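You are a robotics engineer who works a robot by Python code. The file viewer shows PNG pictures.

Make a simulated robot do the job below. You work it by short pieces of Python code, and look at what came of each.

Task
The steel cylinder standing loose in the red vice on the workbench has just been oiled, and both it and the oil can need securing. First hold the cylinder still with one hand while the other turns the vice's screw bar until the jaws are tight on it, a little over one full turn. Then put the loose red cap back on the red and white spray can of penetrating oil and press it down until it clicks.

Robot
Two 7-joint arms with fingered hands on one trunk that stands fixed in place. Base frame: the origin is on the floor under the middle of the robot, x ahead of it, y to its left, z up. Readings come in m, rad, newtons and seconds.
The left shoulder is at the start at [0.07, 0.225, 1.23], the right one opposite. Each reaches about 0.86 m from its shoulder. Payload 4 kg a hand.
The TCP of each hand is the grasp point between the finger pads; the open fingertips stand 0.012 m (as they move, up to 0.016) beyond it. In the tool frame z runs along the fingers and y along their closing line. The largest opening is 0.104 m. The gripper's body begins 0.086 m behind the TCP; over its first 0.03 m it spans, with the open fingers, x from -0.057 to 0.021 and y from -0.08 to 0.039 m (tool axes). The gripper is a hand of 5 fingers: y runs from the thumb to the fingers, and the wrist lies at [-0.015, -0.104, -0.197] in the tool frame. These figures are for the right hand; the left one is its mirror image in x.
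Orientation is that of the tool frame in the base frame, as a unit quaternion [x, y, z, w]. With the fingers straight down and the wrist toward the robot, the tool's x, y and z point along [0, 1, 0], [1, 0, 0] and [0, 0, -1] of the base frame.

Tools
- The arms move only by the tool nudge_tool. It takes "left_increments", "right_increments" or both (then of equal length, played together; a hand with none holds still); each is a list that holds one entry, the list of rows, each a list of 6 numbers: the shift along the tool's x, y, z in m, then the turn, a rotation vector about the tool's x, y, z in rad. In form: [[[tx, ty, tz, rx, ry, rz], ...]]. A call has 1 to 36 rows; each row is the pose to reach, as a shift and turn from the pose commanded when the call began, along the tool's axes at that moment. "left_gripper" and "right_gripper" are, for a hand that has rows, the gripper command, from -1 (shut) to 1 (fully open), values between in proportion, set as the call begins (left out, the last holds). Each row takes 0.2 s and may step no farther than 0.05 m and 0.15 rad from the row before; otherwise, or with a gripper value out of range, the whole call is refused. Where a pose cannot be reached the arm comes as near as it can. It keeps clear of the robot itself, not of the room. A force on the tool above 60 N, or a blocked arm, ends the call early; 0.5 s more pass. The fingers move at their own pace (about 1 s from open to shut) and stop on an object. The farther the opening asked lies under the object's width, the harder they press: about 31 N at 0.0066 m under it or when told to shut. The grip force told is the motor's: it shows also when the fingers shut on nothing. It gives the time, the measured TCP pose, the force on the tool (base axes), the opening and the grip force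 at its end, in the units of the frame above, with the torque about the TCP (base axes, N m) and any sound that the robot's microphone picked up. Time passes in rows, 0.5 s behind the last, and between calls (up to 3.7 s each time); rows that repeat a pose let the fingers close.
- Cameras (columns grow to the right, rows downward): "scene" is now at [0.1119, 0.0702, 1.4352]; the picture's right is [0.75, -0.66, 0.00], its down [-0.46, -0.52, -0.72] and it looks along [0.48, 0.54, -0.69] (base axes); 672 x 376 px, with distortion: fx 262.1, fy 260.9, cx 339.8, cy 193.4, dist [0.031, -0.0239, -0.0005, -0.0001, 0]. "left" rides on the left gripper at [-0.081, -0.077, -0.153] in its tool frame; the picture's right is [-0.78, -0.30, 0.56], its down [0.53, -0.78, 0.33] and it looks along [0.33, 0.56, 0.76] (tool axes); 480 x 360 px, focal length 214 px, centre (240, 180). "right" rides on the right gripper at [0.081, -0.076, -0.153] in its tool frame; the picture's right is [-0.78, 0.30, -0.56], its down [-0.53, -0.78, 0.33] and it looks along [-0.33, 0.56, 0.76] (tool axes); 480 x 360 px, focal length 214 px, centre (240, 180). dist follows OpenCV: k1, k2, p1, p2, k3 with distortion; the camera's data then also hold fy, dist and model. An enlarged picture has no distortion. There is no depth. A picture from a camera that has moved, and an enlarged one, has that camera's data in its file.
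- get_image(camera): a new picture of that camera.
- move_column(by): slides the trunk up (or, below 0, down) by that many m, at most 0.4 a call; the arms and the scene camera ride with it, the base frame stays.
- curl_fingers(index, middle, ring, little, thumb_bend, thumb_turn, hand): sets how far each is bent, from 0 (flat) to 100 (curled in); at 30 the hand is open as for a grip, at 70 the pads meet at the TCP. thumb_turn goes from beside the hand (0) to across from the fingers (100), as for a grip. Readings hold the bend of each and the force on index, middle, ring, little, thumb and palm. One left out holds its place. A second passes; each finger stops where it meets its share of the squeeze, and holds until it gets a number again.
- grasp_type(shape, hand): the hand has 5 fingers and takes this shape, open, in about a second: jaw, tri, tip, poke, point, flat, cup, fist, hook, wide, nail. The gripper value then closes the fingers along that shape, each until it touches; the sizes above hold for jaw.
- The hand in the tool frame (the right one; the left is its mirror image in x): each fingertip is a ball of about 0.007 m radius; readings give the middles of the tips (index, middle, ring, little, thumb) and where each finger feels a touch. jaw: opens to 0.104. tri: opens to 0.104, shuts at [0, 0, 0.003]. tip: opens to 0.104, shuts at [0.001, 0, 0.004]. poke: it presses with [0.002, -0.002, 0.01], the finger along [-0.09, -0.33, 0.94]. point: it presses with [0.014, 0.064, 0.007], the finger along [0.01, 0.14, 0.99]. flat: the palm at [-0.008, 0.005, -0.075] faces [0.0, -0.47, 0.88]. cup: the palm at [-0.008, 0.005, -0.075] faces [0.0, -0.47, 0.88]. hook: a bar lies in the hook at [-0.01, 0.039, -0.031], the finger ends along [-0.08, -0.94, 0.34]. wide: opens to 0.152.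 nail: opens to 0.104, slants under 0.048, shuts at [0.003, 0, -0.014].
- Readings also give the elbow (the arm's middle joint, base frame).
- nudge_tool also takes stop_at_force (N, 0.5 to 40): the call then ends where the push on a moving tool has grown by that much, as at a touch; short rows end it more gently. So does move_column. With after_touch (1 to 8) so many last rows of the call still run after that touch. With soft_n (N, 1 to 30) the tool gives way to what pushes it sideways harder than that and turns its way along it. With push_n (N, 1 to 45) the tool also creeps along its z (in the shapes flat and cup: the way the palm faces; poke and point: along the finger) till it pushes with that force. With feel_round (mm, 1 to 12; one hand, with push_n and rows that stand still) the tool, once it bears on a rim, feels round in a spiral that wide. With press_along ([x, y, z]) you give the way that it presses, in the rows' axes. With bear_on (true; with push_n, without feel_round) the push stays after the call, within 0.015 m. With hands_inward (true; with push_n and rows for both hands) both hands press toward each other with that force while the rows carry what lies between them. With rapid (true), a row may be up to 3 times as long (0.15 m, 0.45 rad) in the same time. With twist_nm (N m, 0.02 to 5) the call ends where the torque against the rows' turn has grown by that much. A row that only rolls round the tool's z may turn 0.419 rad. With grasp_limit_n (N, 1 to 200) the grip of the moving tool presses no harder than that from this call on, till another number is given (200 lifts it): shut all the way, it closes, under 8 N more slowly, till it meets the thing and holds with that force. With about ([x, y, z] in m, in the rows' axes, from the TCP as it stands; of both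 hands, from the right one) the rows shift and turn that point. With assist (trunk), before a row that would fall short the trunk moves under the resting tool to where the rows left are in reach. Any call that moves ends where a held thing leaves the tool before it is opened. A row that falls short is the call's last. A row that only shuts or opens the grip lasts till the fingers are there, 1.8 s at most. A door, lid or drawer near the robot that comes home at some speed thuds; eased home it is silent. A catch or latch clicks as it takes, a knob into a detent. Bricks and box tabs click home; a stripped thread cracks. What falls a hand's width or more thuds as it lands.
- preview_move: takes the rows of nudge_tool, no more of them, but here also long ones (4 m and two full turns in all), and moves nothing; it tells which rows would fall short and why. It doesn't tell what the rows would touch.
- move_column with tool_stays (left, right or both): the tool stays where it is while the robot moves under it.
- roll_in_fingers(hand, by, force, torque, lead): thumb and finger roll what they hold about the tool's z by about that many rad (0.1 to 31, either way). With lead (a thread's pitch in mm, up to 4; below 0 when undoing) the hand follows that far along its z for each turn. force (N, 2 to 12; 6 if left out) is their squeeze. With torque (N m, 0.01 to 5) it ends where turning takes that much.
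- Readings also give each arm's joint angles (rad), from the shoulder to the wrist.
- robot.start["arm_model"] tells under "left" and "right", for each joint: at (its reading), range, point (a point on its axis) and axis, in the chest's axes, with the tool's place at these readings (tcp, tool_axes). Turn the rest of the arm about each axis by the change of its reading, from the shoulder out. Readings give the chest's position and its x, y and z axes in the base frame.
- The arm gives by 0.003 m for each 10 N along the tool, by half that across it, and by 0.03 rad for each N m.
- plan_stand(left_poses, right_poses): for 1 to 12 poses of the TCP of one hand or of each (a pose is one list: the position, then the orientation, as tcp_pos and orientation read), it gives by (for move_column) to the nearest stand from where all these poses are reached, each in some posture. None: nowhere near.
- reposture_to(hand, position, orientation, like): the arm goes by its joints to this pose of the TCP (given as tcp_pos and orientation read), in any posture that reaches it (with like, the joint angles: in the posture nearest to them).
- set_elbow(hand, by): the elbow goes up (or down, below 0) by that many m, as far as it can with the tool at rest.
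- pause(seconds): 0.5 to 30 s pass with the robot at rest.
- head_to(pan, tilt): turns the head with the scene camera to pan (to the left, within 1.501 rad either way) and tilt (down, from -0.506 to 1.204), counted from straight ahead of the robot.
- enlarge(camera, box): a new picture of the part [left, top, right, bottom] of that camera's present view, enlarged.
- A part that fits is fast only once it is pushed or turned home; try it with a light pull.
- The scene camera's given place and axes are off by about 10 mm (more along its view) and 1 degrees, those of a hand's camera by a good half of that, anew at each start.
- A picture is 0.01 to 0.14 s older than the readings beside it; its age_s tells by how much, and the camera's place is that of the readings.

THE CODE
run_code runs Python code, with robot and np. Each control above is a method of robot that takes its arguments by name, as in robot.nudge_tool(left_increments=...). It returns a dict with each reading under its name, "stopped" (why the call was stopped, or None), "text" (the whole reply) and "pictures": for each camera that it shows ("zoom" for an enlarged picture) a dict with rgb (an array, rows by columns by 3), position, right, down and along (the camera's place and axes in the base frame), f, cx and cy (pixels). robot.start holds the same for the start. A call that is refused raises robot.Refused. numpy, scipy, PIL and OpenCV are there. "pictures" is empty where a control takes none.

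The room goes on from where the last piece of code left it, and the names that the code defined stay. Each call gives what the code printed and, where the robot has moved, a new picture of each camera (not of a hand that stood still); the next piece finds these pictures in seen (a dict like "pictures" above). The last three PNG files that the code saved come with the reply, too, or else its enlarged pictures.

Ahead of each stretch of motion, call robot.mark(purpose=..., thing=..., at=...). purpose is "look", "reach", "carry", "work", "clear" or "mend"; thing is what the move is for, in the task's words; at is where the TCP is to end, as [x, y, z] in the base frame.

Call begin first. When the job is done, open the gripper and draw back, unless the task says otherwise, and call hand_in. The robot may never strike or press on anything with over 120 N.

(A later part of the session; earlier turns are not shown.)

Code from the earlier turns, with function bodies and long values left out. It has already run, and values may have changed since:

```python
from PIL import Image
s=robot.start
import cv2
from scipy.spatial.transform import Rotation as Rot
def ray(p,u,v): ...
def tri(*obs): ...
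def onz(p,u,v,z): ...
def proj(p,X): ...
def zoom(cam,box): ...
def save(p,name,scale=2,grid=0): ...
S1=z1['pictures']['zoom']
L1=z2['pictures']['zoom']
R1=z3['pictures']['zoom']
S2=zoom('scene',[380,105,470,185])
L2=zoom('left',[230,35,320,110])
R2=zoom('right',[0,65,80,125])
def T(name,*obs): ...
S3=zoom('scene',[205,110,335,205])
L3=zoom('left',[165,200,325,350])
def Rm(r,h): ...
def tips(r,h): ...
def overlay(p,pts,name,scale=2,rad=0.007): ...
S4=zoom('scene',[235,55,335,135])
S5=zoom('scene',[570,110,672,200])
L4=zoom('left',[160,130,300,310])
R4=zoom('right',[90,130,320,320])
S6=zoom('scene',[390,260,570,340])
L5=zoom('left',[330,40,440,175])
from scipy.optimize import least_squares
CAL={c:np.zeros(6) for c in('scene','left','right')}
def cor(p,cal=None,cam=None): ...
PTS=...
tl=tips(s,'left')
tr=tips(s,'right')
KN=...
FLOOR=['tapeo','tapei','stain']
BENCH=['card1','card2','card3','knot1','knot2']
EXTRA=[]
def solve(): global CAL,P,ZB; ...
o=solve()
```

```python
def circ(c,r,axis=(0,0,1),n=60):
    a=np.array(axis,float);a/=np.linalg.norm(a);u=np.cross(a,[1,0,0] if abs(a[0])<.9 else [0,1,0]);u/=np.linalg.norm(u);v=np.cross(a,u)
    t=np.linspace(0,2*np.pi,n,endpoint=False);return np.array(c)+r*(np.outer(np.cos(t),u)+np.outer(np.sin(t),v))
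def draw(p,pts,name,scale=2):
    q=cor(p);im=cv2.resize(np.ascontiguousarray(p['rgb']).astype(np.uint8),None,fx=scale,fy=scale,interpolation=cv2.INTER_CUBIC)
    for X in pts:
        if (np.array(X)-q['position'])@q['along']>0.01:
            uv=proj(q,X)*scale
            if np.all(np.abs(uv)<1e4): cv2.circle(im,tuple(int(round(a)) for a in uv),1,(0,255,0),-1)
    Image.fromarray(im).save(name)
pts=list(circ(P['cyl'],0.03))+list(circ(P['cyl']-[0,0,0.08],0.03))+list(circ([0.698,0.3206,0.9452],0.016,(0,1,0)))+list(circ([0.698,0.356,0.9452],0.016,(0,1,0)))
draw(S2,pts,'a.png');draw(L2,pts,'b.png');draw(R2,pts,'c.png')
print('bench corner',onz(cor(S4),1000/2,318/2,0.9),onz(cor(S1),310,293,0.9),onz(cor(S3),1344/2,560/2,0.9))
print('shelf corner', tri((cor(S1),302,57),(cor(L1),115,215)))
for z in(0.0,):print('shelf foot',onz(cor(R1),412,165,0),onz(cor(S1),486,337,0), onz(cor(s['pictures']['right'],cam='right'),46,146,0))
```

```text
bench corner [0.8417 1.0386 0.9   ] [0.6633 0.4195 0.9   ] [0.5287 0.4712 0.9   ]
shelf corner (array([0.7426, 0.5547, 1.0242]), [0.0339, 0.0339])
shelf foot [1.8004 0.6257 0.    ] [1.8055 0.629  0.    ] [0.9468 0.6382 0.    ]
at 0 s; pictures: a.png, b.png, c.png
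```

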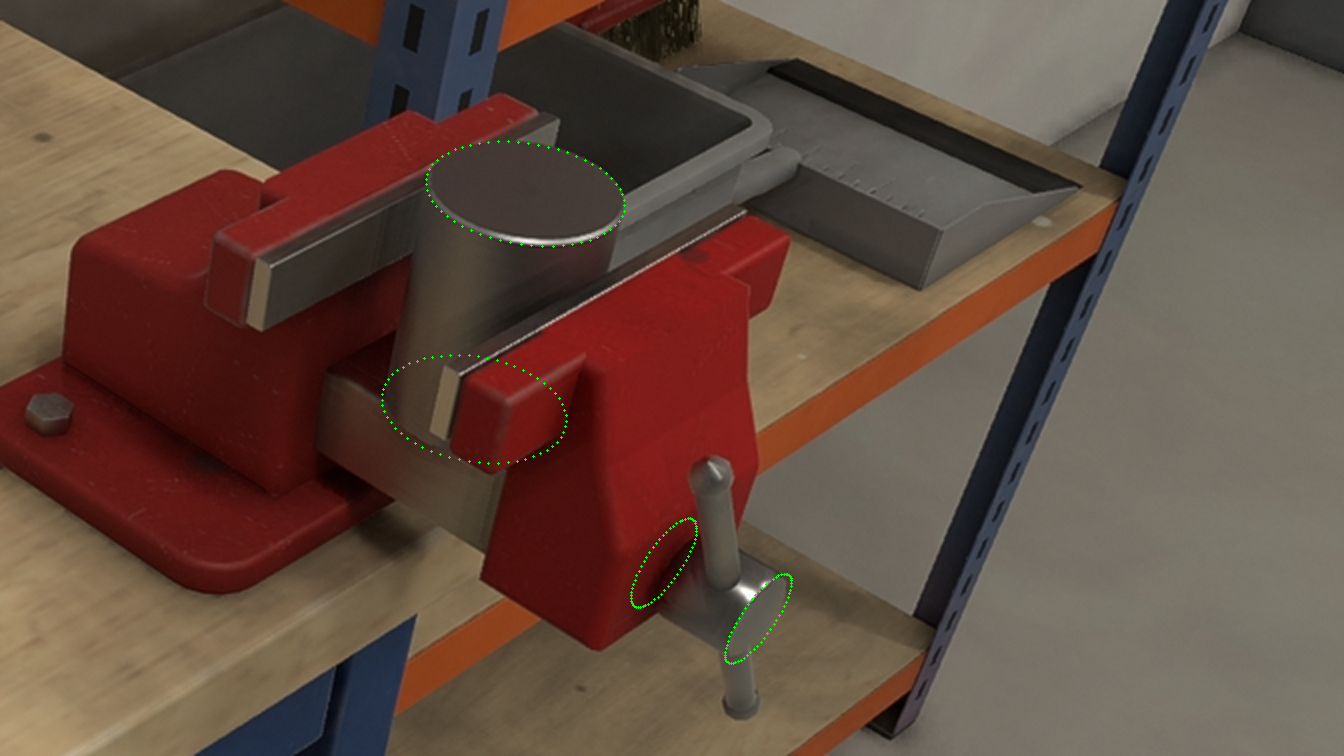

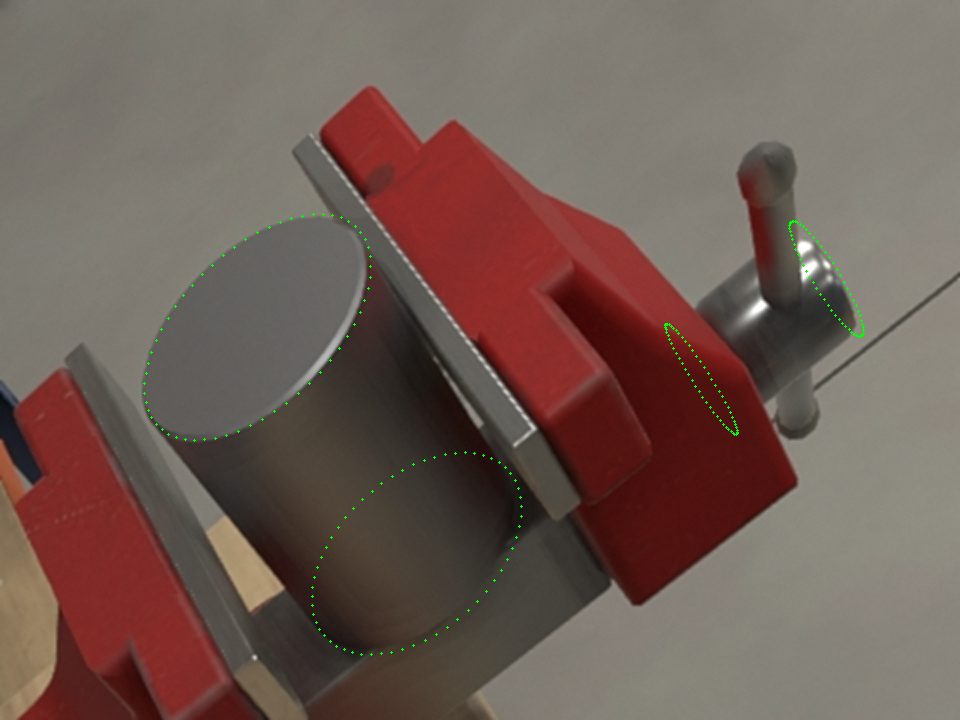

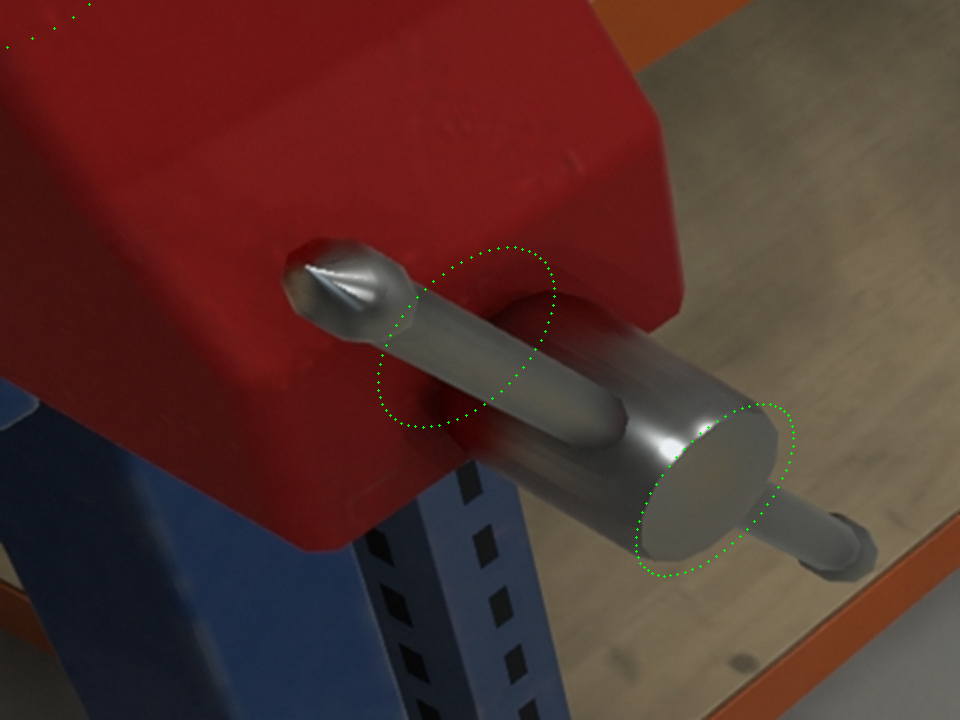

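```python
AM=s['arm_model']
def fk(h,q,cz=1.2293):
    m=AM[h];R=np.eye(3);t=np.zeros(3);pts=[];ax=[]
    for i in range(7):
        a=np.array(m['axis'][i]);a=a/np.linalg.norm(a);p=np.array(m['point'][i])
        pts.append(R@p+t);ax.append(R@a)
        Ri=Rot.from_rotvec(a*(q[i]-m['at'][i])).as_matrix()
        t=t+R@(p-Ri@p);R=R@Ri
    off=np.array([0,0.0008,cz])
    return R@np.array(m['tcp'])+t+off,R@np.array(m['tool_axes']).T,np.array(pts)+off,np.array(ax)
print(fk('right',s['right_joint angles'])[:3]);print(fk('left',s['left_joint angles'])[:3])
from scipy.optimize import minimize
def lim(h,m=0.03): r=np.array(AM[h]['range']);return r[:,0]+m,r[:,1]-m
def ik(h,p,R,q0,cz,m=0.03):
    lo,hi=lim(h,m)
    def f(q):
        a,b,_,_=fk(h,q,cz);return np.concatenate([(a-p)*10,Rot.from_matrix(b@R.T).as_rotvec(),0.002*(q-q0)])
    o=least_squares(f,np.clip(q0,lo+1e-6,hi-1e-6),bounds=(lo,hi));a,b,pts,_=fk(h,o.x,cz)
    return o.x,np.linalg.norm(a-p),Rot.from_matrix(b@R.T).magnitude(),pts
HUB=np.array([0.6978,0.3322,0.9455])
shapes={'point':(np.array([0.014,0.064,0.007]),np.array([0.01,0.14,0.99])),'poke':(np.array([0.002,-0.002,0.01]),np.array([-0.09,-0.33,0.94]))}
lo,hi=lim('right',0.03)
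for nm,(tp,fd) in shapes.items():
  for cz in(1.23,1.1,1.03,0.95):
    for ang in (20,35):
        def tipf(q):
            a,b,_,_=fk('right',q,cz);return a+b@tp,b@fd/np.linalg.norm(fd)
        cons=[{'type':'eq','fun':lambda q:(tipf(q)[0][1:]-[HUB[1]+0.014,HUB[2]])*10},{'type':'ineq','fun':lambda q:tipf(q)[1][1]-np.cos(np.radians(ang))}]
        best=None
        for q0 in([1.4,-0.3,-1.5,0.7,0,0,0],[1.4,-0.3,-1.5,0.7,-1.5,0.5,-1.5],[1.4,-0.3,-1.5,0.7,1.5,0.5,1.5]):
            o=minimize(lambda q:-tipf(q)[0][0],q0,bounds=list(zip(lo,hi)),constraints=cons,method='SLSQP')
            if o.success and(best is None or o.fun<best.fun):best=o
        print(nm,cz,ang,None if best is None else (round(-best.fun-HUB[0],3),best.x.round(2),tipf(best.x)[1].round(2),fk('right',best.x,cz)[1][:,1].round(2)))
```

```text
(array([0.5364, 0.0437, 1.2365]), array([[-0.0004,  1.    ,  0.0017],
       [ 1.    ,  0.0004,  0.0001],
       [ 0.0001,  0.0017, -1.    ]]), array([[ 0.0698, -0.1545,  1.2293],
       [ 0.0698, -0.2245,  1.2293],
       [ 0.1566, -0.2437,  1.273 ],
       [ 0.3619, -0.2689,  1.3776],
       [ 0.396 , -0.1766,  1.4015],
       [ 0.4316,  0.0287,  1.4336],
       [ 0.4648,  0.0287,  1.3896]]))
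(array([0.3355, 0.5105, 1.1812]), array([[-0.0004,  1.    ,  0.0019],
       [ 1.    ,  0.0004, -0.0003],
       [-0.0003,  0.0019, -1.    ]]), array([[0.0698, 0.1555, 1.2294],
       [0.0698, 0.2255, 1.2294],
       [0.0509, 0.3187, 1.2017],
       [0.0199, 0.5427, 1.1507],
       [0.089 , 0.5507, 1.2242],
       [0.2307, 0.5255, 1.3782],
       [0.2638, 0.5255, 1.3344]]))
point 1.23 20 (np.float64(-0.008), array([ 1.14, -0.37, -1.57,  0.54,  1.58, -0.1 ,  1.76]), array([ 0.16,  0.99, -0.05]), array([ 0.79, -0.02, -0.61]))
point 1.23 35 (np.float64(-0.008), array([ 1.14, -0.37, -1.57,  0.54,  1.58, -0.1 ,  1.76]), array([ 0.16,  0.99, -0.05]), array([ 0.79, -0.02, -0.61]))
point 1.1 20 (np.float64(0.037), array([ 1.34, -0.37, -1.58,  0.54, -0.81,  0.07, -1.64]), array([0.27, 0.94, 0.21]), array([ 0.69,  0.11, -0.71]))
point 1.1 35 (np.float64(0.037), array([ 1.34, -0.37, -1.57,  0.54, -0.84,  0.06, -1.53]), array([0.3 , 0.92, 0.24]), array([ 0.65,  0.14, -0.75]))
point 1.03 20 (np.float64(0.049), array([ 1.45, -0.37, -1.57,  0.54,  1.59, -0.1 ,  1.76]), array([0.17, 0.99, 0.01]), array([ 0.94, -0.02, -0.35]))
point 1.03 35 (np.float64(0.049), array([ 1.45, -0.37, -1.57,  0.54,  1.59, -0.1 ,  1.76]), array([0.17, 0.99, 0.01]), array([ 0.94, -0.02, -0.35]))
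point 0.95 20 (np.float64(0.055), array([ 1.56, -0.37, -1.57,  0.54,  1.59, -0.1 ,  1.76]), array([0.17, 0.99, 0.03]), array([ 0.97, -0.02, -0.23]))
point 0.95 35 (np.float64(0.055), array([ 1.56, -0.37, -1.57,  0.54,  1.59, -0.1 ,  1.76]), array([0.17, 0.99, 0.03]), array([ 0.97, -0.02, -0.23]))
poke 1.23 20 (np.float64(-0.068), array([ 1.1 , -0.37, -1.57,  0.61,  0.8 , -0.24,  2.97]), array([0.04, 0.94, 0.33]), array([ 0.48, -0.07, -0.87]))
poke 1.23 35 (np.float64(-0.068), array([ 1.1 , -0.37, -1.57,  0.61, -1.97,  0.22, -0.07]), array([0.31, 0.82, 0.48]), array([ 0.14,  0.12, -0.98]))
poke 1.1 20 (np.float64(-0.019), array([ 1.32, -0.37, -1.57,  0.61,  0.82, -0.24,  2.97]), array([-0.02,  0.94,  0.34]), array([ 0.65, -0.06, -0.76]))
poke 1.1 35 (np.float64(-0.019), array([ 1.32, -0.37, -1.57,  0.61, -1.97,  0.22, -0.08]), array([0.2 , 0.82, 0.54]), array([ 0.35,  0.12, -0.93]))
poke 1.03 20 (np.float64(-0.006), array([ 1.44, -0.37, -1.57,  0.61, -2.34,  0.24, -0.14]), array([-0.06,  0.94,  0.34]), array([ 0.73, -0.06, -0.68]))
poke 1.03 35 (np.float64(-0.006), array([ 1.44, -0.37, -1.57,  0.61,  0.68, -0.25,  2.97]), array([-0.1 ,  0.97,  0.24]), array([ 0.81, -0.11, -0.58]))
poke 0.95 20 (np.float64(0.0), array([ 1.56, -0.37, -1.57,  0.61,  0.66, -0.25,  2.97]), array([-0.14,  0.97,  0.21]), array([ 0.88, -0.12, -0.45]))
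poke 0.95 35 (np.float64(0.0), array([ 1.56, -0.37, -1.57,  0.61, -0.26, -0.26,  2.68]), array([ 0.05,  0.82, -0.57]), array([ 0.83, -0.07,  0.55]))
at 0 s; pictures: none, as the robot has not moved
```

```python
def TC(name,*obs):
    X,r=tri(*[(cor(p),u/2,v/2) for p,u,v in obs]);print(name,X,r);return X
TC('body bottom near',(S2,598,650),(L2,795,484),(R2,318,548))
TC('body front top near',(S2,611,535),(L2,742,366),(R2,268,388))
TC('body front top far',(S2,758,462),(L2,622,232),(R2,660,122))
TC('body bottom back',(S2,482,578),(L2,638,604))
def ony(p,u,v,y):
    o,d=ray(cor(p),u/2,v/2);return o+d*(y-o[1])/d[1]
print('bottom far',ony(R2,682,305,0.350))
def frame(z,y):
    z=np.array(z,float);z/=np.linalg.norm(z);y=np.array(y,float);y-=z*(y@z);y/=np.linalg.norm(y);return np.array([np.cross(y,z),y,z]).T
RD=frame([0,0,-1],[1,0,0])
for cz in(1.05,1.0,0.96):
    for zz in(1.028,1.08):
        q,e,er,pts=ik('left',np.array([0.697,0.436,zz]),RD,np.array([1.2,0.6,1.4,1.0,1.5,-1.6,1.0]),cz)
        print(cz,zz,q.round(2),round(e,4),round(er,3),'elbow',pts[3])
TP=np.array([0.014,0.064,0.007])
def cpt(a,r,dy=0.012): return HUB+np.array([r*np.sin(a),dy,r*np.cos(a)])
for cz in(1.03,1.0):
  for zt,yt in(([0,1,-0.1],[1,0,-0.3]),([-0.1,1,-0.15],[1,0,-0.3]),([-0.1,1,-0.15],[1,0,-0.5]),([-0.1,1,0],[1,0,-0.2])):
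    R=frame(zt,yt);q=np.array([1.45,-0.37,-1.57,0.54,-1.55,0.3,-1.38]);print(cz,zt,yt)
    for a in range(120,481,45):
        r=0.051-0.009*np.sin(np.radians(a))
        q,e,er,pts=ik('right',cpt(np.radians(a),r,0.016)-R@TP,R,q,cz)
        print('  ',a,round(r,3),q.round(2),round(e,4),round(er,3))
```

```text
body bottom near [0.6638 0.3525 0.9301] [0.0007, 0.0004, 0.0005]
body front top near [0.6609 0.3534 0.9733] [0.0041, 0.0004, 0.0038]
body front top far [0.7326 0.3522 0.9698] [0.0005, 0.001, 0.0006]
body bottom back [0.6639 0.3981 0.9303] [0.0001, 0.0001]
bottom far [0.7301 0.35   0.9323]
1.05 1.028 [ 1.44  0.5  -0.16  0.88  0.47 -1.68 -0.2 ] 0.0 0.0 elbow [0.3607 0.3815 1.0305]
1.05 1.08 [ 1.61  0.46 -0.17  0.72  0.4  -1.69 -0.24] 0.0 0.0 elbow [0.3656 0.3699 1.0812]
1.0 1.028 [ 1.6   0.46 -0.17  0.73  0.41 -1.69 -0.24] 0.0 0.0 elbow [0.3656 0.3704 1.029 ]
1.0 1.08 [ 1.83  0.4  -0.14  0.44  0.28 -1.64 -0.31] 0.0 0.0 elbow [0.3592 0.3524 1.0974]
0.96 1.028 [ 1.77  0.42 -0.15  0.53  0.32 -1.67 -0.29] 0.0 0.0 elbow [0.3628 0.3574 1.0383]
0.96 1.08 [ 2.05  0.36 -0.09  0.13  0.15 -1.5  -0.35] 0.0017 0.039 elbow [0.3349 0.34   1.1212]
1.03 [0, 1, -0.1] [1, 0, -0.3]
   120 0.043 [ 1.45 -0.35 -1.61  0.61 -1.78  0.16 -1.25] 0.0 0.0
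   165 0.049 [ 1.28 -0.29 -1.36  0.79 -2.37  0.28 -0.99] 0.0 0.0
   210 0.055 [ 1.16 -0.23 -1.24  1.04 -2.67  0.45 -0.85] 0.0 0.0
   255 0.06 [ 1.15 -0.21 -1.21  1.21 -2.74  0.6  -0.78] 0.0 0.0
   300 0.059 [ 1.25 -0.22 -1.18  1.2  -2.64  0.64 -0.82] 0.0 0.0
   345 0.053 [ 1.35 -0.25 -1.17  1.01 -2.44  0.56 -0.96] 0.0 0.0
   390 0.046 [ 1.38 -0.32 -1.17  0.77 -2.21  0.44 -1.21] 0.0 0.0
   435 0.042 [ 1.37 -0.37 -1.18  0.6  -2.01  0.35 -1.45] 0.0 0.0
   480 0.043 [ 1.31 -0.37 -1.21  0.61 -2.03  0.3  -1.45] 0.0 0.0
1.03 [-0.1, 1, -0.15] [1, 0, -0.3]
   120 0.043 [ 1.42 -0.37 -1.4   0.49 -1.29  0.33 -1.99] 0.0 0.0
   165 0.049 [ 1.45 -0.28 -1.67  0.72 -1.47  0.17 -1.55] 0.0 0.0
   210 0.055 [ 1.28 -0.19 -1.37  0.99 -2.28  0.37 -1.07] 0.0 0.0
   255 0.06 [ 1.27 -0.16 -1.3   1.17 -2.44  0.52 -0.93] 0.0 0.0
   300 0.059 [ 1.36 -0.17 -1.28  1.15 -2.33  0.56 -0.98] 0.0 0.0
   345 0.053 [ 1.43 -0.23 -1.24  0.95 -2.08  0.52 -1.23] 0.0 0.0
   390 0.046 [ 1.42 -0.33 -1.13  0.68 -1.85  0.49 -1.62] 0.0 0.0
   435 0.042 [ 1.53 -0.37 -1.56  0.48 -1.07  0.32 -1.99] 0.0002 0.002
   480 0.043 [ 1.46 -0.37 -1.55  0.49 -1.08  0.29 -2.04] 0.0 0.0
1.03 [-0.1, 1, -0.15] [1, 0, -0.5]
   120 0.043 [ 1.52 -0.37 -1.57  0.5  -1.21  0.38 -1.71] 0.0029 0.027
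   165 0.049 [ 1.52 -0.31 -1.7   0.67 -1.27  0.3  -1.53] 0.0 0.0
   210 0.055 [ 1.5  -0.2  -1.64  0.96 -1.94  0.33 -0.9 ] 0.0 0.0
   255 0.06 [ 1.53 -0.15 -1.57  1.14 -2.14  0.45 -0.69] 0.0 0.0
   300 0.059 [ 1.6  -0.16 -1.53  1.1  -1.99  0.49 -0.8 ] 0.0 0.0
   345 0.053 [ 1.59 -0.24 -1.41  0.88 -1.76  0.53 -1.16] 0.0 0.0
   390 0.046 [ 1.54 -0.36 -1.27  0.57 -1.59  0.56 -1.55] 0.0 0.0
   435 0.042 [ 1.58 -0.37 -1.57  0.49 -1.2   0.41 -1.67] 0.0039 0.037
   480 0.043 [ 1.52 -0.37 -1.57  0.5  -1.21  0.38 -1.71] 0.0029 0.027
1.03 [-0.1, 1, 0] [1, 0, -0.2]
   120 0.043 [ 1.35 -0.37 -1.47  0.46 -0.32  0.2  -2.93] 0.0001 0.001
   165 0.049 [ 1.29 -0.28 -1.5   0.67 -0.34  0.07 -2.94] 0.0 0.0
   210 0.055 [ 1.31 -0.18 -1.59  0.96 -0.27 -0.12 -2.93] 0.0 0.0
   255 0.06 [ 1.42 -0.13 -1.67  1.16 -0.14 -0.27 -2.91] 0.0 0.0
   300 0.059 [ 1.55 -0.13 -1.72  1.17 -0.02 -0.26 -2.89] 0.0 0.0
   345 0.053 [ 1.61 -0.18 -1.75  0.98  0.03 -0.12 -2.86] 0.0 0.0
   390 0.046 [ 1.56 -0.27 -1.74  0.71  0.01  0.06 -2.89] 0.0 0.0
   435 0.042 [ 1.47 -0.36 -1.67  0.48 -0.02  0.19 -2.97] 0.0 0.0
   480 0.043 [ 1.36 -0.37 -1.51  0.45 -0.25  0.2  -2.97] 0.0 0.0
1.0 [0, 1, -0.1] [1, 0, -0.3]
   120 0.043 [ 1.51 -0.33 -1.61  0.64 -1.78  0.2  -1.2 ] 0.0 0.0
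   165 0.049 [ 1.36 -0.27 -1.4   0.82 -2.34  0.31 -0.92] 0.0 0.0
   210 0.055 [ 1.25 -0.22 -1.3   1.06 -2.63  0.47 -0.76] 0.0 0.0
   255 0.06 [ 1.27 -0.19 -1.26  1.22 -2.68  0.61 -0.7 ] 0.0 0.0
   300 0.059 [ 1.36 -0.2  -1.24  1.2  -2.56  0.64 -0.75] 0.0 0.0
   345 0.053 [ 1.45 -0.24 -1.22  1.   -2.36  0.56 -0.92] 0.0 0.0
   390 0.046 [ 1.46 -0.31 -1.21  0.77 -2.14  0.46 -1.19] 0.0 0.0
   435 0.042 [ 1.43 -0.37 -1.18  0.62 -1.99  0.39 -1.41] 0.0 0.0
   480 0.043 [ 1.36 -0.36 -1.21  0.64 -2.05  0.35 -1.39] 0.0 0.0
1.0 [-0.1, 1, -0.15] [1, 0, -0.3]
   120 0.043 [ 1.46 -0.36 -1.35  0.52 -1.41  0.37 -1.88] 0.0 0.0
   165 0.049 [ 1.44 -0.27 -1.49  0.75 -1.69  0.28 -1.46] 0.0 0.0
   210 0.055 [ 1.33 -0.19 -1.35  1.02 -2.25  0.42 -1.07] 0.0 0.0
   255 0.06 [ 1.33 -0.16 -1.29  1.19 -2.38  0.55 -0.93] 0.0 0.0
   300 0.059 [ 1.42 -0.17 -1.26  1.15 -2.27  0.59 -0.99] 0.0 0.0
   345 0.053 [ 1.48 -0.24 -1.2   0.94 -2.05  0.56 -1.25] 0.0 0.0
   390 0.046 [ 1.47 -0.34 -1.1   0.66 -1.85  0.53 -1.61] 0.0 0.0
   435 0.042 [ 1.58 -0.37 -1.53  0.48 -1.11  0.36 -1.93] 0.0001 0.001
   480 0.043 [ 1.52 -0.35 -1.56  0.52 -1.13  0.31 -1.93] 0.0 0.0
1.0 [-0.1, 1, -0.15] [1, 0, -0.5]
   120 0.043 [ 1.57 -0.37 -1.57  0.5  -1.19  0.42 -1.68] 0.0026 0.025
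   165 0.049 [ 1.58 -0.3  -1.71  0.69 -1.26  0.33 -1.48] 0.0 0.0
   210 0.055 [ 1.62 -0.21 -1.74  0.98 -1.81  0.3  -0.86] 0.0 0.0
   255 0.06 [ 1.66 -0.16 -1.67  1.14 -2.02  0.41 -0.64] 0.0 0.0
   300 0.059 [ 1.72 -0.17 -1.61  1.09 -1.84  0.46 -0.8 ] 0.0 0.0
   345 0.053 [ 1.68 -0.24 -1.47  0.85 -1.63  0.53 -1.18] 0.0 0.0
   390 0.046 [ 1.62 -0.37 -1.32  0.53 -1.48  0.58 -1.56] 0.0 0.0
   435 0.042 [ 1.63 -0.37 -1.57  0.49 -1.19  0.44 -1.64] 0.0041 0.041
   480 0.043 [ 1.57 -0.37 -1.57  0.5  -1.19  0.42 -1.68] 0.0026 0.025
1.0 [-0.1, 1, 0] [1, 0, -0.2]
   120 0.043 [ 1.3  -0.37 -1.11  0.52 -1.25  0.27 -2.35] 0.0 0.0
   165 0.049 [ 1.33 -0.26 -1.47  0.73 -1.21  0.07 -2.06] 0.0 0.0
   210 0.055 [ 1.55 -0.2  -1.9   1.01 -0.68 -0.22 -2.11] 0.0 0.0
   255 0.06 [ 1.72 -0.19 -2.01  1.19 -0.44 -0.34 -2.14] 0.0 0.0
   300 0.059 [ 1.83 -0.19 -2.01  1.18 -0.37 -0.29 -2.12] 0.0 0.0
   345 0.053 [ 1.78 -0.21 -1.93  0.98 -0.43 -0.12 -2.14] 0.0 0.0
   390 0.046 [ 1.62 -0.27 -1.72  0.72 -0.53  0.07 -2.31] 0.0 0.0
   435 0.042 [ 1.48 -0.34 -1.53  0.52 -0.55  0.19 -2.54] 0.0 0.0
   480 0.043 [ 1.4  -0.34 -1.47  0.52 -0.58  0.18 -2.64] 0.0 0.0
at 0 s; pictures: none, as the robot has not moved
```

```python
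from scipy.interpolate import CubicSpline
from scipy.spatial.transform import Slerp
last=s
CMD={h:(np.array(s[h+'_tcp_pos']),Rm(s,h)) for h in('left','right')}
def meas(h,r=None):
    r=r or last;return np.array(r[h+'_tcp_pos']),Rm(r,h)
def rows(h,poses,base=None):
    p0,R0=base or CMD[h]
    return [[list(map(float,np.concatenate([R0.T@(p-p0),Rot.from_matrix(R0.T@R).as_rotvec()]))) for p,R in poses]]
def path(h,p1,R1,n,via=(),base=None,ease=True):
    p0,R0=base or CMD[h];W=np.array([p0,*via,p1],float)
    d=np.concatenate([[0],np.cumsum(np.linalg.norm(np.diff(W,axis=0),axis=1)+1e-9)]);d/=d[-1]
    cs=CubicSpline(d,W,bc_type='natural');sl=Slerp([0,1],Rot.from_matrix([R0,R1]))
    t=np.arange(1,n+1)/n
    if ease:t=0.35*t+0.65*(0.5-0.5*np.cos(np.pi*t))
    t=np.clip(t,0,1)
    return [(cs(a),sl(a).as_matrix()) for a in t]
def show(r,hs=('left','right')):
    print('t',r['time'],'stopped',r['stopped'],'chest',r.get('chest position'))
    for h in hs:
        if h+'_tcp_pos' in r:
            p,R=meas(h,r);print(h,p,'err',(p-CMD[h][0]).round(4),round(Rot.from_matrix(R@CMD[h][1].T).magnitude(),3),'F',r[h+'_wrist_force'],'T',r[h+'_ft_torque'],'w',r[h+'_grip_width'],r[h+'_finger_force'],'\n   q',r[h+'_joint angles'],'elb',r[h+'_elbow'],'\n   bend',r[h+'_bend'],'ff',r[h+'_finger forces'])
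    known=('time','left_','right_','trunk','chest','head')
    for l in r['text'].split('\n'):
        if l and not l.startswith(known):print('  >',l)
def go(L=None,Rr=None,quiet=False,**kw):
    global last
    a={}
    if L is not None:a['left_increments']=rows('left',L)
    if Rr is not None:a['right_increments']=rows('right',Rr)
    r=robot.nudge_tool(**a,**kw);last=r
    for h,x in(('left',L),('right',Rr)):
        if x is not None:CMD[h]=x[-1] if not r['stopped'] else meas(h,r)
    if not quiet:show(r)
    return r
def prev(L=None,Rr=None):
    a={}
    if L is not None:a['left_increments']=rows('left',L)
    if Rr is not None:a['right_increments']=rows('right',Rr)
    r=robot.preview_move(**a);print(r['text']);return r
RC=frame([-0.03,1,-0.12],[1,0,-0.28])
DZ=0.21
CYL=P['cyl'].copy()
pL=np.array([CYL[0],CYL[1]-0.001,1.075+DZ])
pR=cpt(np.radians(121),0.044,-0.035)-RC@TP+[0,0,DZ]
Lp=path('left',pL,RD,15);Rp=path('right',pR,RC,15)
print(pL,pR);prev(Lp,Rp)
```

```text
[0.6967 0.4347 1.285 ] [0.6703 0.2888 1.1375]
every row is in reach
left fingertips at the last pose, as now bent (base frame): [[0.755, 0.428, 1.283], [0.756, 0.445, 1.282], [0.757, 0.462, 1.286], [0.754, 0.477, 1.305], [0.638, 0.435, 1.284]]
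right fingertips at the last pose, as now bent (base frame): [[0.728, 0.291, 1.126], [0.724, 0.29, 1.11], [0.72, 0.284, 1.094], [0.715, 0.264, 1.082], [0.614, 0.29, 1.152]]
at 0 s; pictures: scene
```

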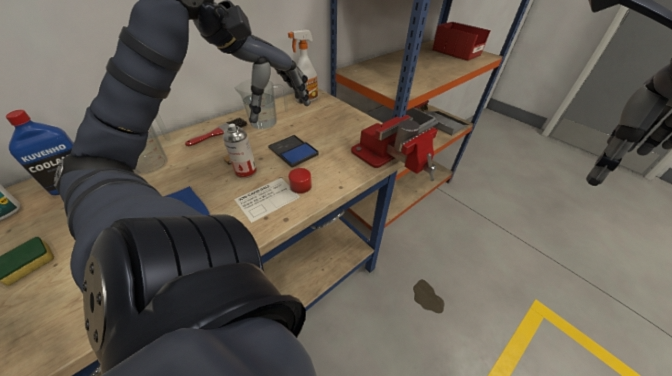

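```python
def Z(cam,box):
    p=zoom(cam,box);p['cam']=cam;return p
S7=Z('scene',[200,118,290,182]);S8=Z('scene',[270,160,335,200]);L6=Z('left',[170,278,262,345]);L7=Z('left',[250,200,320,255])
save(S7,'a.png');save(L6,'b.png');save(S8,'c.png')
```

```text
at 0 s; pictures: a.png, b.png, c.png
```

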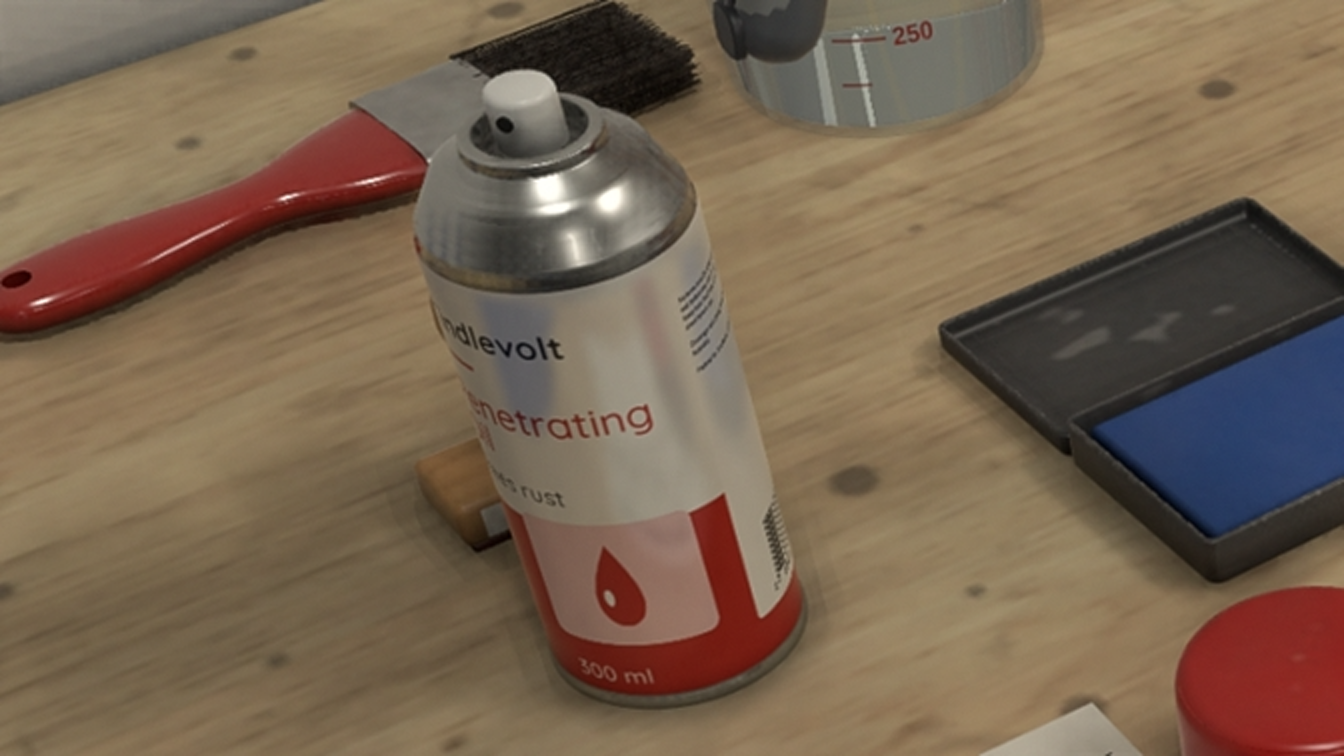

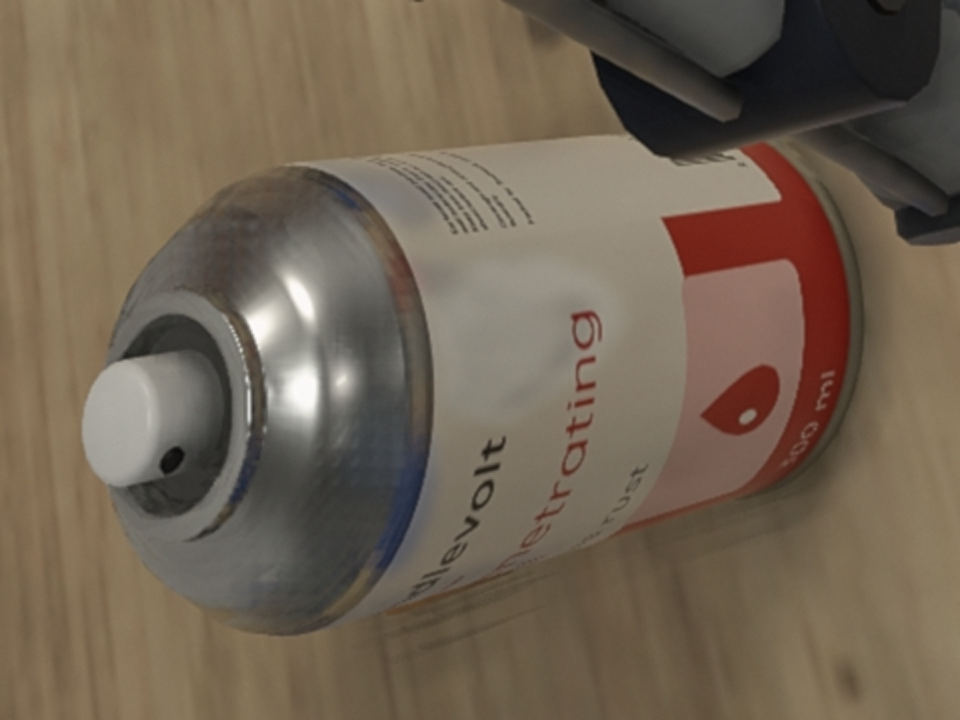

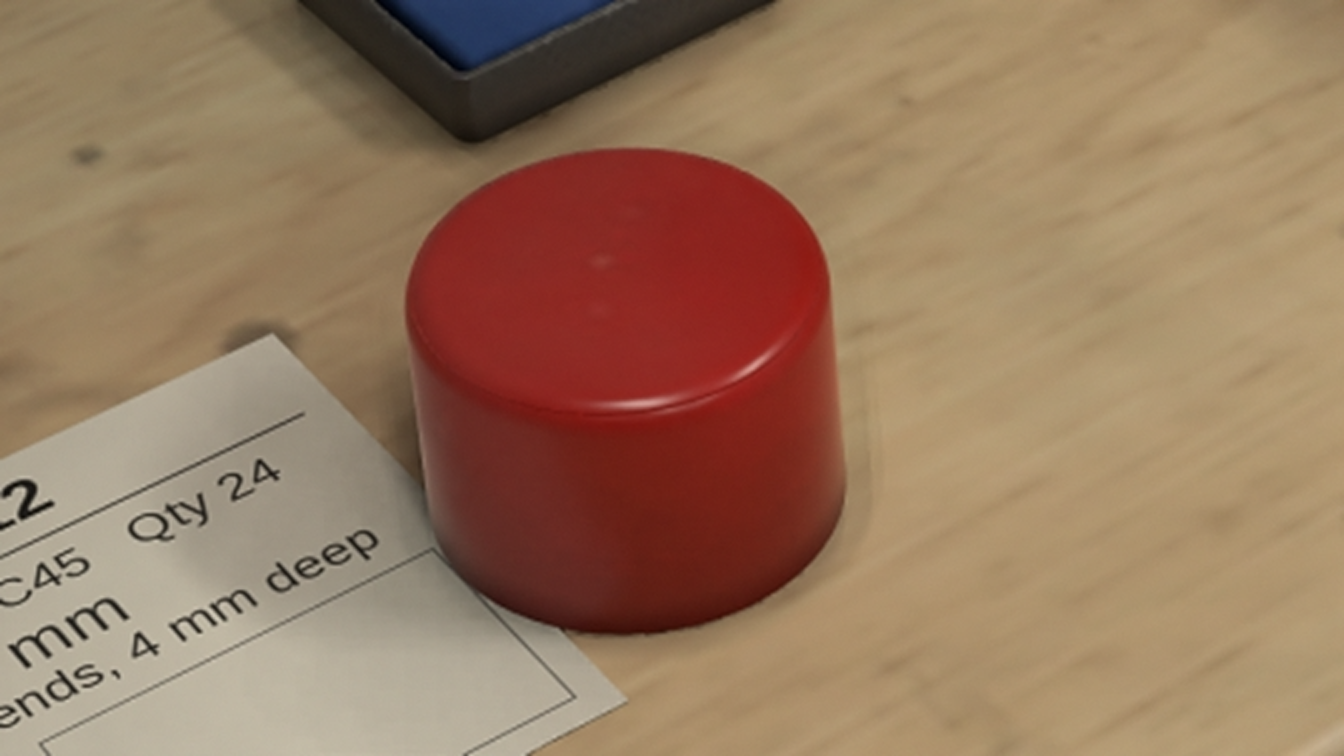

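```python
robot.mark(purpose='reach',thing="steel cylinder (left hand) and the vice's screw bar (right hand)",at=[0.697,0.435,1.028])
r=robot.grasp_type(shape='tri',hand='left')
r=robot.grasp_type(shape='point',hand='right');last=r
print(r['left_fingertips'],r['right_fingertips'])
r=go(Lp,Rp)
print(r['left_fingertips'],r['right_fingertips'])
```

```text
[[-0.008, 0.0579, 0.0029], [0.01, 0.0591, 0.0044], [0.0252, -0.0063, -0.0547], [0.0367, -0.0081, -0.0623], [0.0001, -0.0597, 0.0018]] [[0.0136, 0.0616, 0.0004], [-0.0097, -0.0079, -0.0562], [-0.0248, -0.0102, -0.0591], [-0.0374, -0.0109, -0.0611], [0.0181, 0.0336, -0.0273]]
t 6.2 stopped None chest [-0.0003, 0.0014, 1.2296]
left [0.6971 0.4345 1.2864] err [ 0.0004 -0.0002  0.0014] 0.0 F [-0.2, 0.0, 0.4] T [0.0, 0.01, 0.01] w 0.1021 0.1 
   q [-1.025, 2.491, 1.262, 0.609, 1.833, -1.297, -0.066] elb [0.3077, 0.4104, 1.3683] 
   bend [31.0, 30.0, 95.0, 96.0, 30.0, 97.0] ff [0.0, 0.0, 0.0, 0.0, 0.0, 0.1]
right [0.6711 0.2868 1.1369] err [ 0.0008 -0.002  -0.0006] 0.005 F [-0.2, 0.4, 0.6] T [0.02, 0.0, 0.02] w 0.0957 0.2 
   q [1.389, -0.133, -1.426, 0.89, -2.011, 0.281, -1.225] elb [0.3918, -0.1615, 1.1707] 
   bend [29.0, 100.0, 100.0, 100.0, 99.0, 87.0] ff [0.0, 0.0, 0.1, 0.0, 0.0, 0.0]
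  > left joints allow a turn about the tool's z of: [0.175, -0.698]
  > right joints allow a turn about the tool's z of: [0.698, -0.873]
[[-0.008, 0.0579, 0.0029], [0.01, 0.0591, 0.0044], [0.0252, -0.0063, -0.0547], [0.0367, -0.0081, -0.0623], [0.0001, -0.0597, 0.0018]] [[0.013, 0.063, 0.0003], [-0.0094, -0.0075, -0.0583], [-0.0247, -0.0101, -0.0629], [-0.0376, -0.0104, -0.0677], [0.0179, 0.0311, -0.0272]]
at 6 s; pictures: scene, right, left
```

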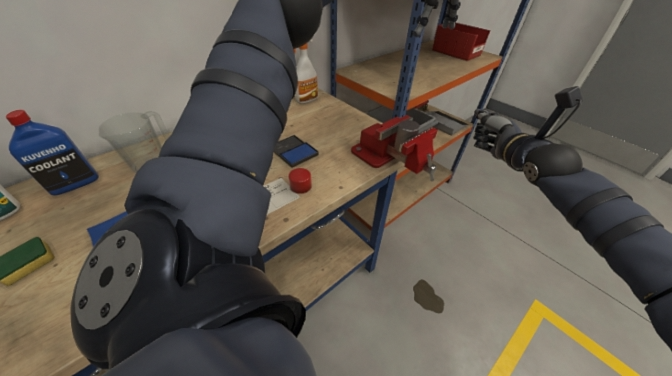

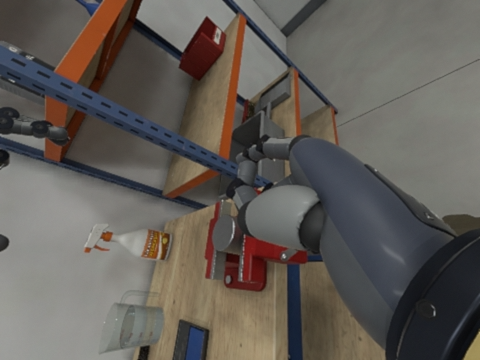

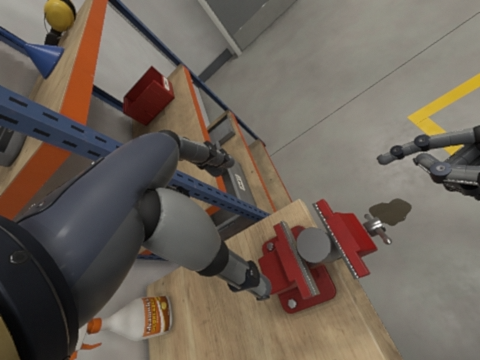

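```python
s1=last
L8=Z('left',[370,110,480,210]);L9=Z('left',[255,190,405,315]);S9=Z('scene',[455,80,590,190])
save(L8,'a.png');save(S9,'c.png')
pts=list(circ(P['cyl'],0.03))+[P[k] for k in('b1','b2','mjno','mjni','mjfo','fjni','fjfi','bolt')]
draw(L9,pts,'b.png')
print([proj(cor(L8),X)*2 for X in tips(s1,'right')]);print([proj(cor(S9),X)*2 for X in tips(s1,'right')])
```

```text
[array([244.7978, 361.1586]), array([1021.7887,  480.9508]), array([1086.0685,  523.9289]), array([1132.2529,  546.1146]), array([530.3798, 356.3917])]
[array([355.518, 216.801]), array([423.6701, 349.9053]), array([415.3952, 402.5155]), array([413.5876, 446.588 ]), array([405.5918, 228.703 ])]
at 6 s; pictures: a.png, c.png, b.png
```

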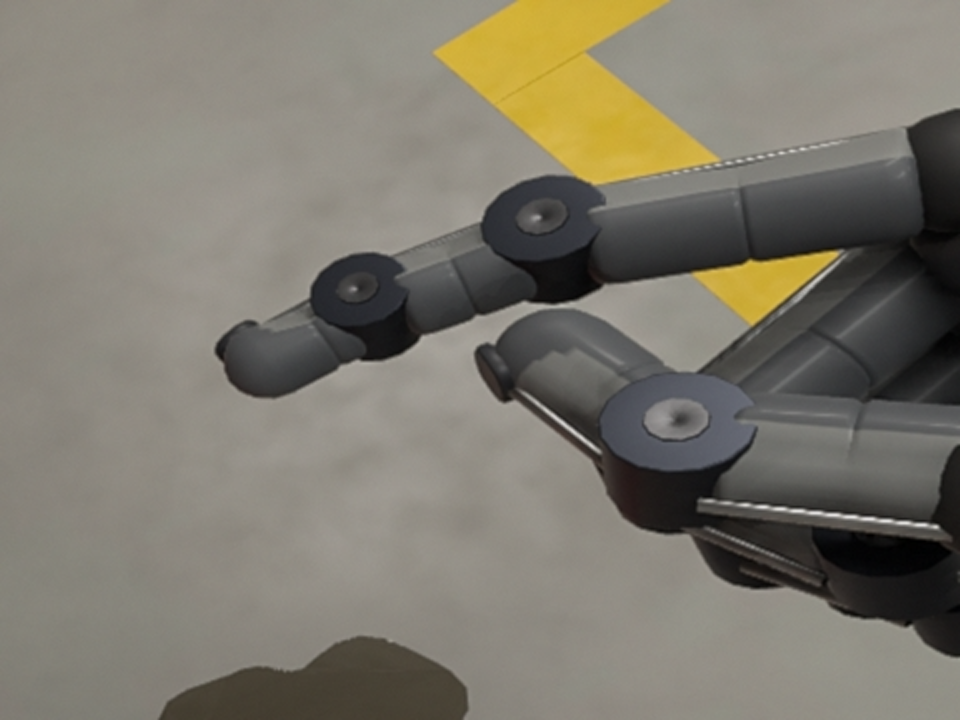

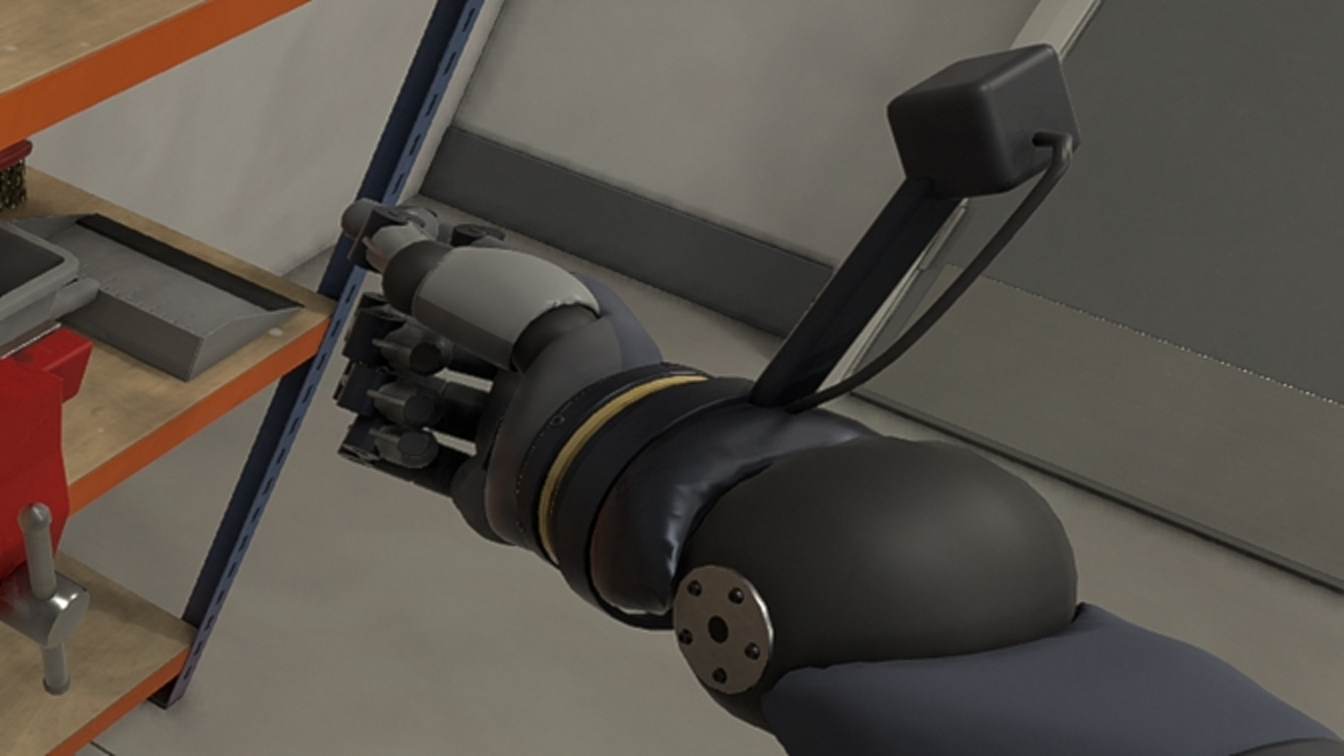

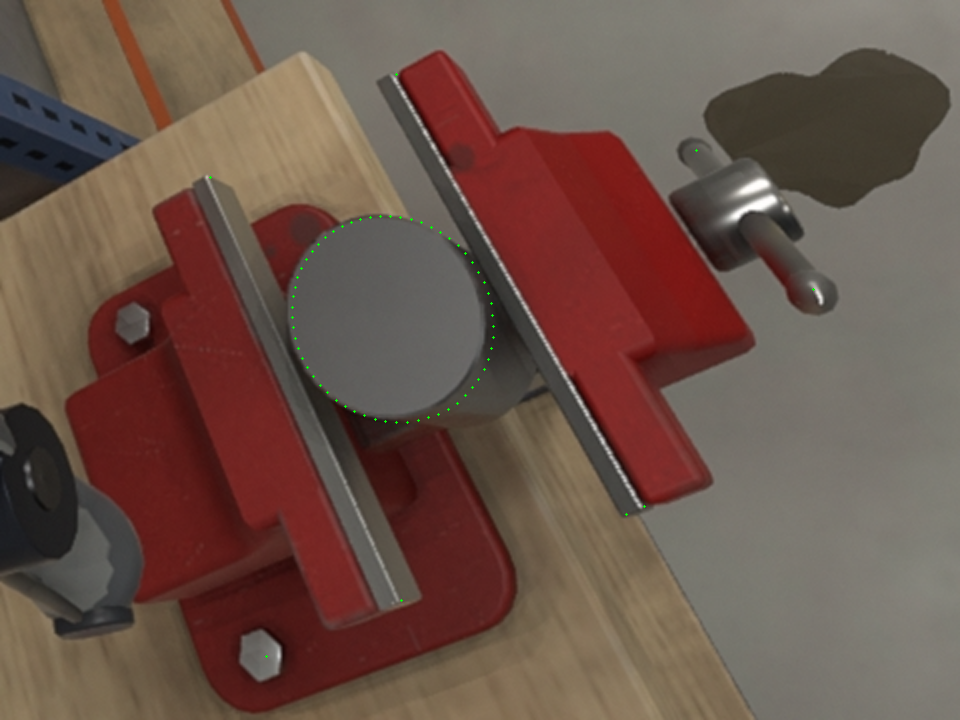

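```python
for k,uv in dict(cyl=(387,315),b1=(815,292),b2=(694,153),mjno=(646,508),mjni=(624,516),mjfo=(397,73),fjni=(402,601),fjfi=(210,177),bolt=(261,655)).items(): PTS[k].append((L9,*uv))
PTS['tapeo'].append((L8,433,52));PTS['tapei'].append((L8,585,53));PTS['stain'].append((L9,816,76))
KN+=[(L8,256,360,tips(s1,'right')[0]),(S9,357,217,tips(s1,'right')[0])]
PTS['noz']=[(S7,519,88),(L6,115,422)];PTS['nozhole']=[(S7,505,125),(L6,172,460)]
PTS['label']=[(S7,724,493),(L6,661,217)];PTS['drop']=[(S7,609,598),(L6,748,415)]
o=solve()
r=robot.curl_fingers(thumb_bend=40,thumb_turn=10,hand='right');print(r['right_fingertips'])
r=robot.move_column(by=-DZ);last=r
for h in CMD:CMD[h]=(CMD[h][0]-[0,0,DZ],CMD[h][1])
show(r)
```

```text
cost 22.315046697488405 201 max 2.6711801953386303 zb 0.8993063585288859 0.0019797170502214496
{'scene': array([-0.0293,  0.0133, -0.0158, -0.0102,  0.0035, -0.0086]), 'left': array([ 0.0013,  0.0013, -0.0015,  0.0018,  0.0037, -0.0013]), 'right': array([0.0043, 0.0044, 0.0035, 0.0046, 0.0005, 0.0023])}
b1 [0.6604 0.3331 1.0108] [0.0011 0.0008 0.0011]
b2 [0.7355 0.3324 0.8798] [0.0015 0.0012 0.0014]
hub [0.6963 0.3209 0.9477] [0.0019 0.0013 0.0023]
cyl [0.6974 0.4362 1.0412] [0.0011 0.0008 0.0013]
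mjno [0.6273 0.4009 1.0245] [0.0011 0.0008 0.0011]
mjni [0.6274 0.4067 1.0246] [0.0011 0.0008 0.0011]
mjfo [0.7678 0.3998 1.0244] [0.0013 0.0009 0.0012]
fjni [0.6281 0.4747 1.0245] [0.0011 0.0008 0.0011]
fjfi [0.7683 0.4737 1.0242] [0.0012 0.0009 0.0013]
bolt [0.6317 0.5647 0.921 ] [0.0014 0.0013 0.0017]
tapeo [ 1.339  -0.2113  0.0002] [0.0041 0.0051 0.0019]
tapei [ 1.2681 -0.28    0.0003] [0.004  0.0051 0.0019]
stain [0.9392 0.1727 0.001 ] [0.0034 0.0041 0.0023]
card1 [0.3658 0.6265 0.8993] [0.0013 0.0016 0.0021]
card2 [0.3609 0.5219 0.8994] [0.0013 0.0011 0.0021]
card3 [0.2178 0.6331 0.8993] [0.0012 0.0014 0.0021]
knot1 [0.4762 0.4777 0.8993] [0.0016 0.0011 0.002 ]
knot2 [0.5178 0.5322 0.8993] [0.0017 0.0014 0.002 ]
noz [0.3006 0.7244 1.0583] [0.0012 0.0034 0.003 ]
nozhole [0.2933 0.718  1.0544] [0.0012 0.0032 0.003 ]
cap [0.3884 0.5579 0.9444] [0.0015 0.0014 0.0028]
pad1 [0.5219 0.7095 0.9165] [0.0032 0.0036 0.0045]
pad2 [0.5217 0.6433 0.9158] [0.0025 0.0024 0.0034]
label [0.3103 0.6924 0.956 ] [0.0013 0.0026 0.0032]
drop [0.2778 0.6995 0.9351] [0.0012 0.0026 0.0032]
[[0.013, 0.063, 0.0003], [-0.0094, -0.0075, -0.0583], [-0.0247, -0.0101, -0.0629], [-0.0376, -0.0104, -0.0677], [0.0652, -0.0444, -0.0136]]
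t 10.6 stopped None chest [-0.0008, -0.0014, 1.0198]
left [0.6967 0.433  1.0781] err [ 0.     -0.0017  0.0031] 0.0 F [0.0, 0.4, -0.4] T [-0.01, 0.01, 0.01] w 0.1021 0.0 
   q [-1.025, 2.489, 1.265, 0.613, 1.829, -1.297, -0.065] elb [0.3079, 0.4105, 1.1552] 
   bend [31.0, 30.0, 95.0, 96.0, 30.0, 97.0] ff [0.0, 0.0, 0.0, 0.0, 0.0, 0.1]
right [0.6707 0.2871 0.9286] err [ 0.0004 -0.0017  0.0011] 0.005 F [-0.3, 0.9, -0.4] T [-0.02, 0.04, -0.02] w 0.1234 0.1 
   q [1.395, -0.133, -1.436, 0.89, -2.009, 0.278, -1.215] elb [0.3899, -0.1621, 0.9669] 
   bend [29.0, 100.0, 100.0, 100.0, 34.0, 12.0] ff [0.1, 0.0, 0.1, 0.0, 0.0, 0.1]
at 11 s; pictures: scene, right, left
```

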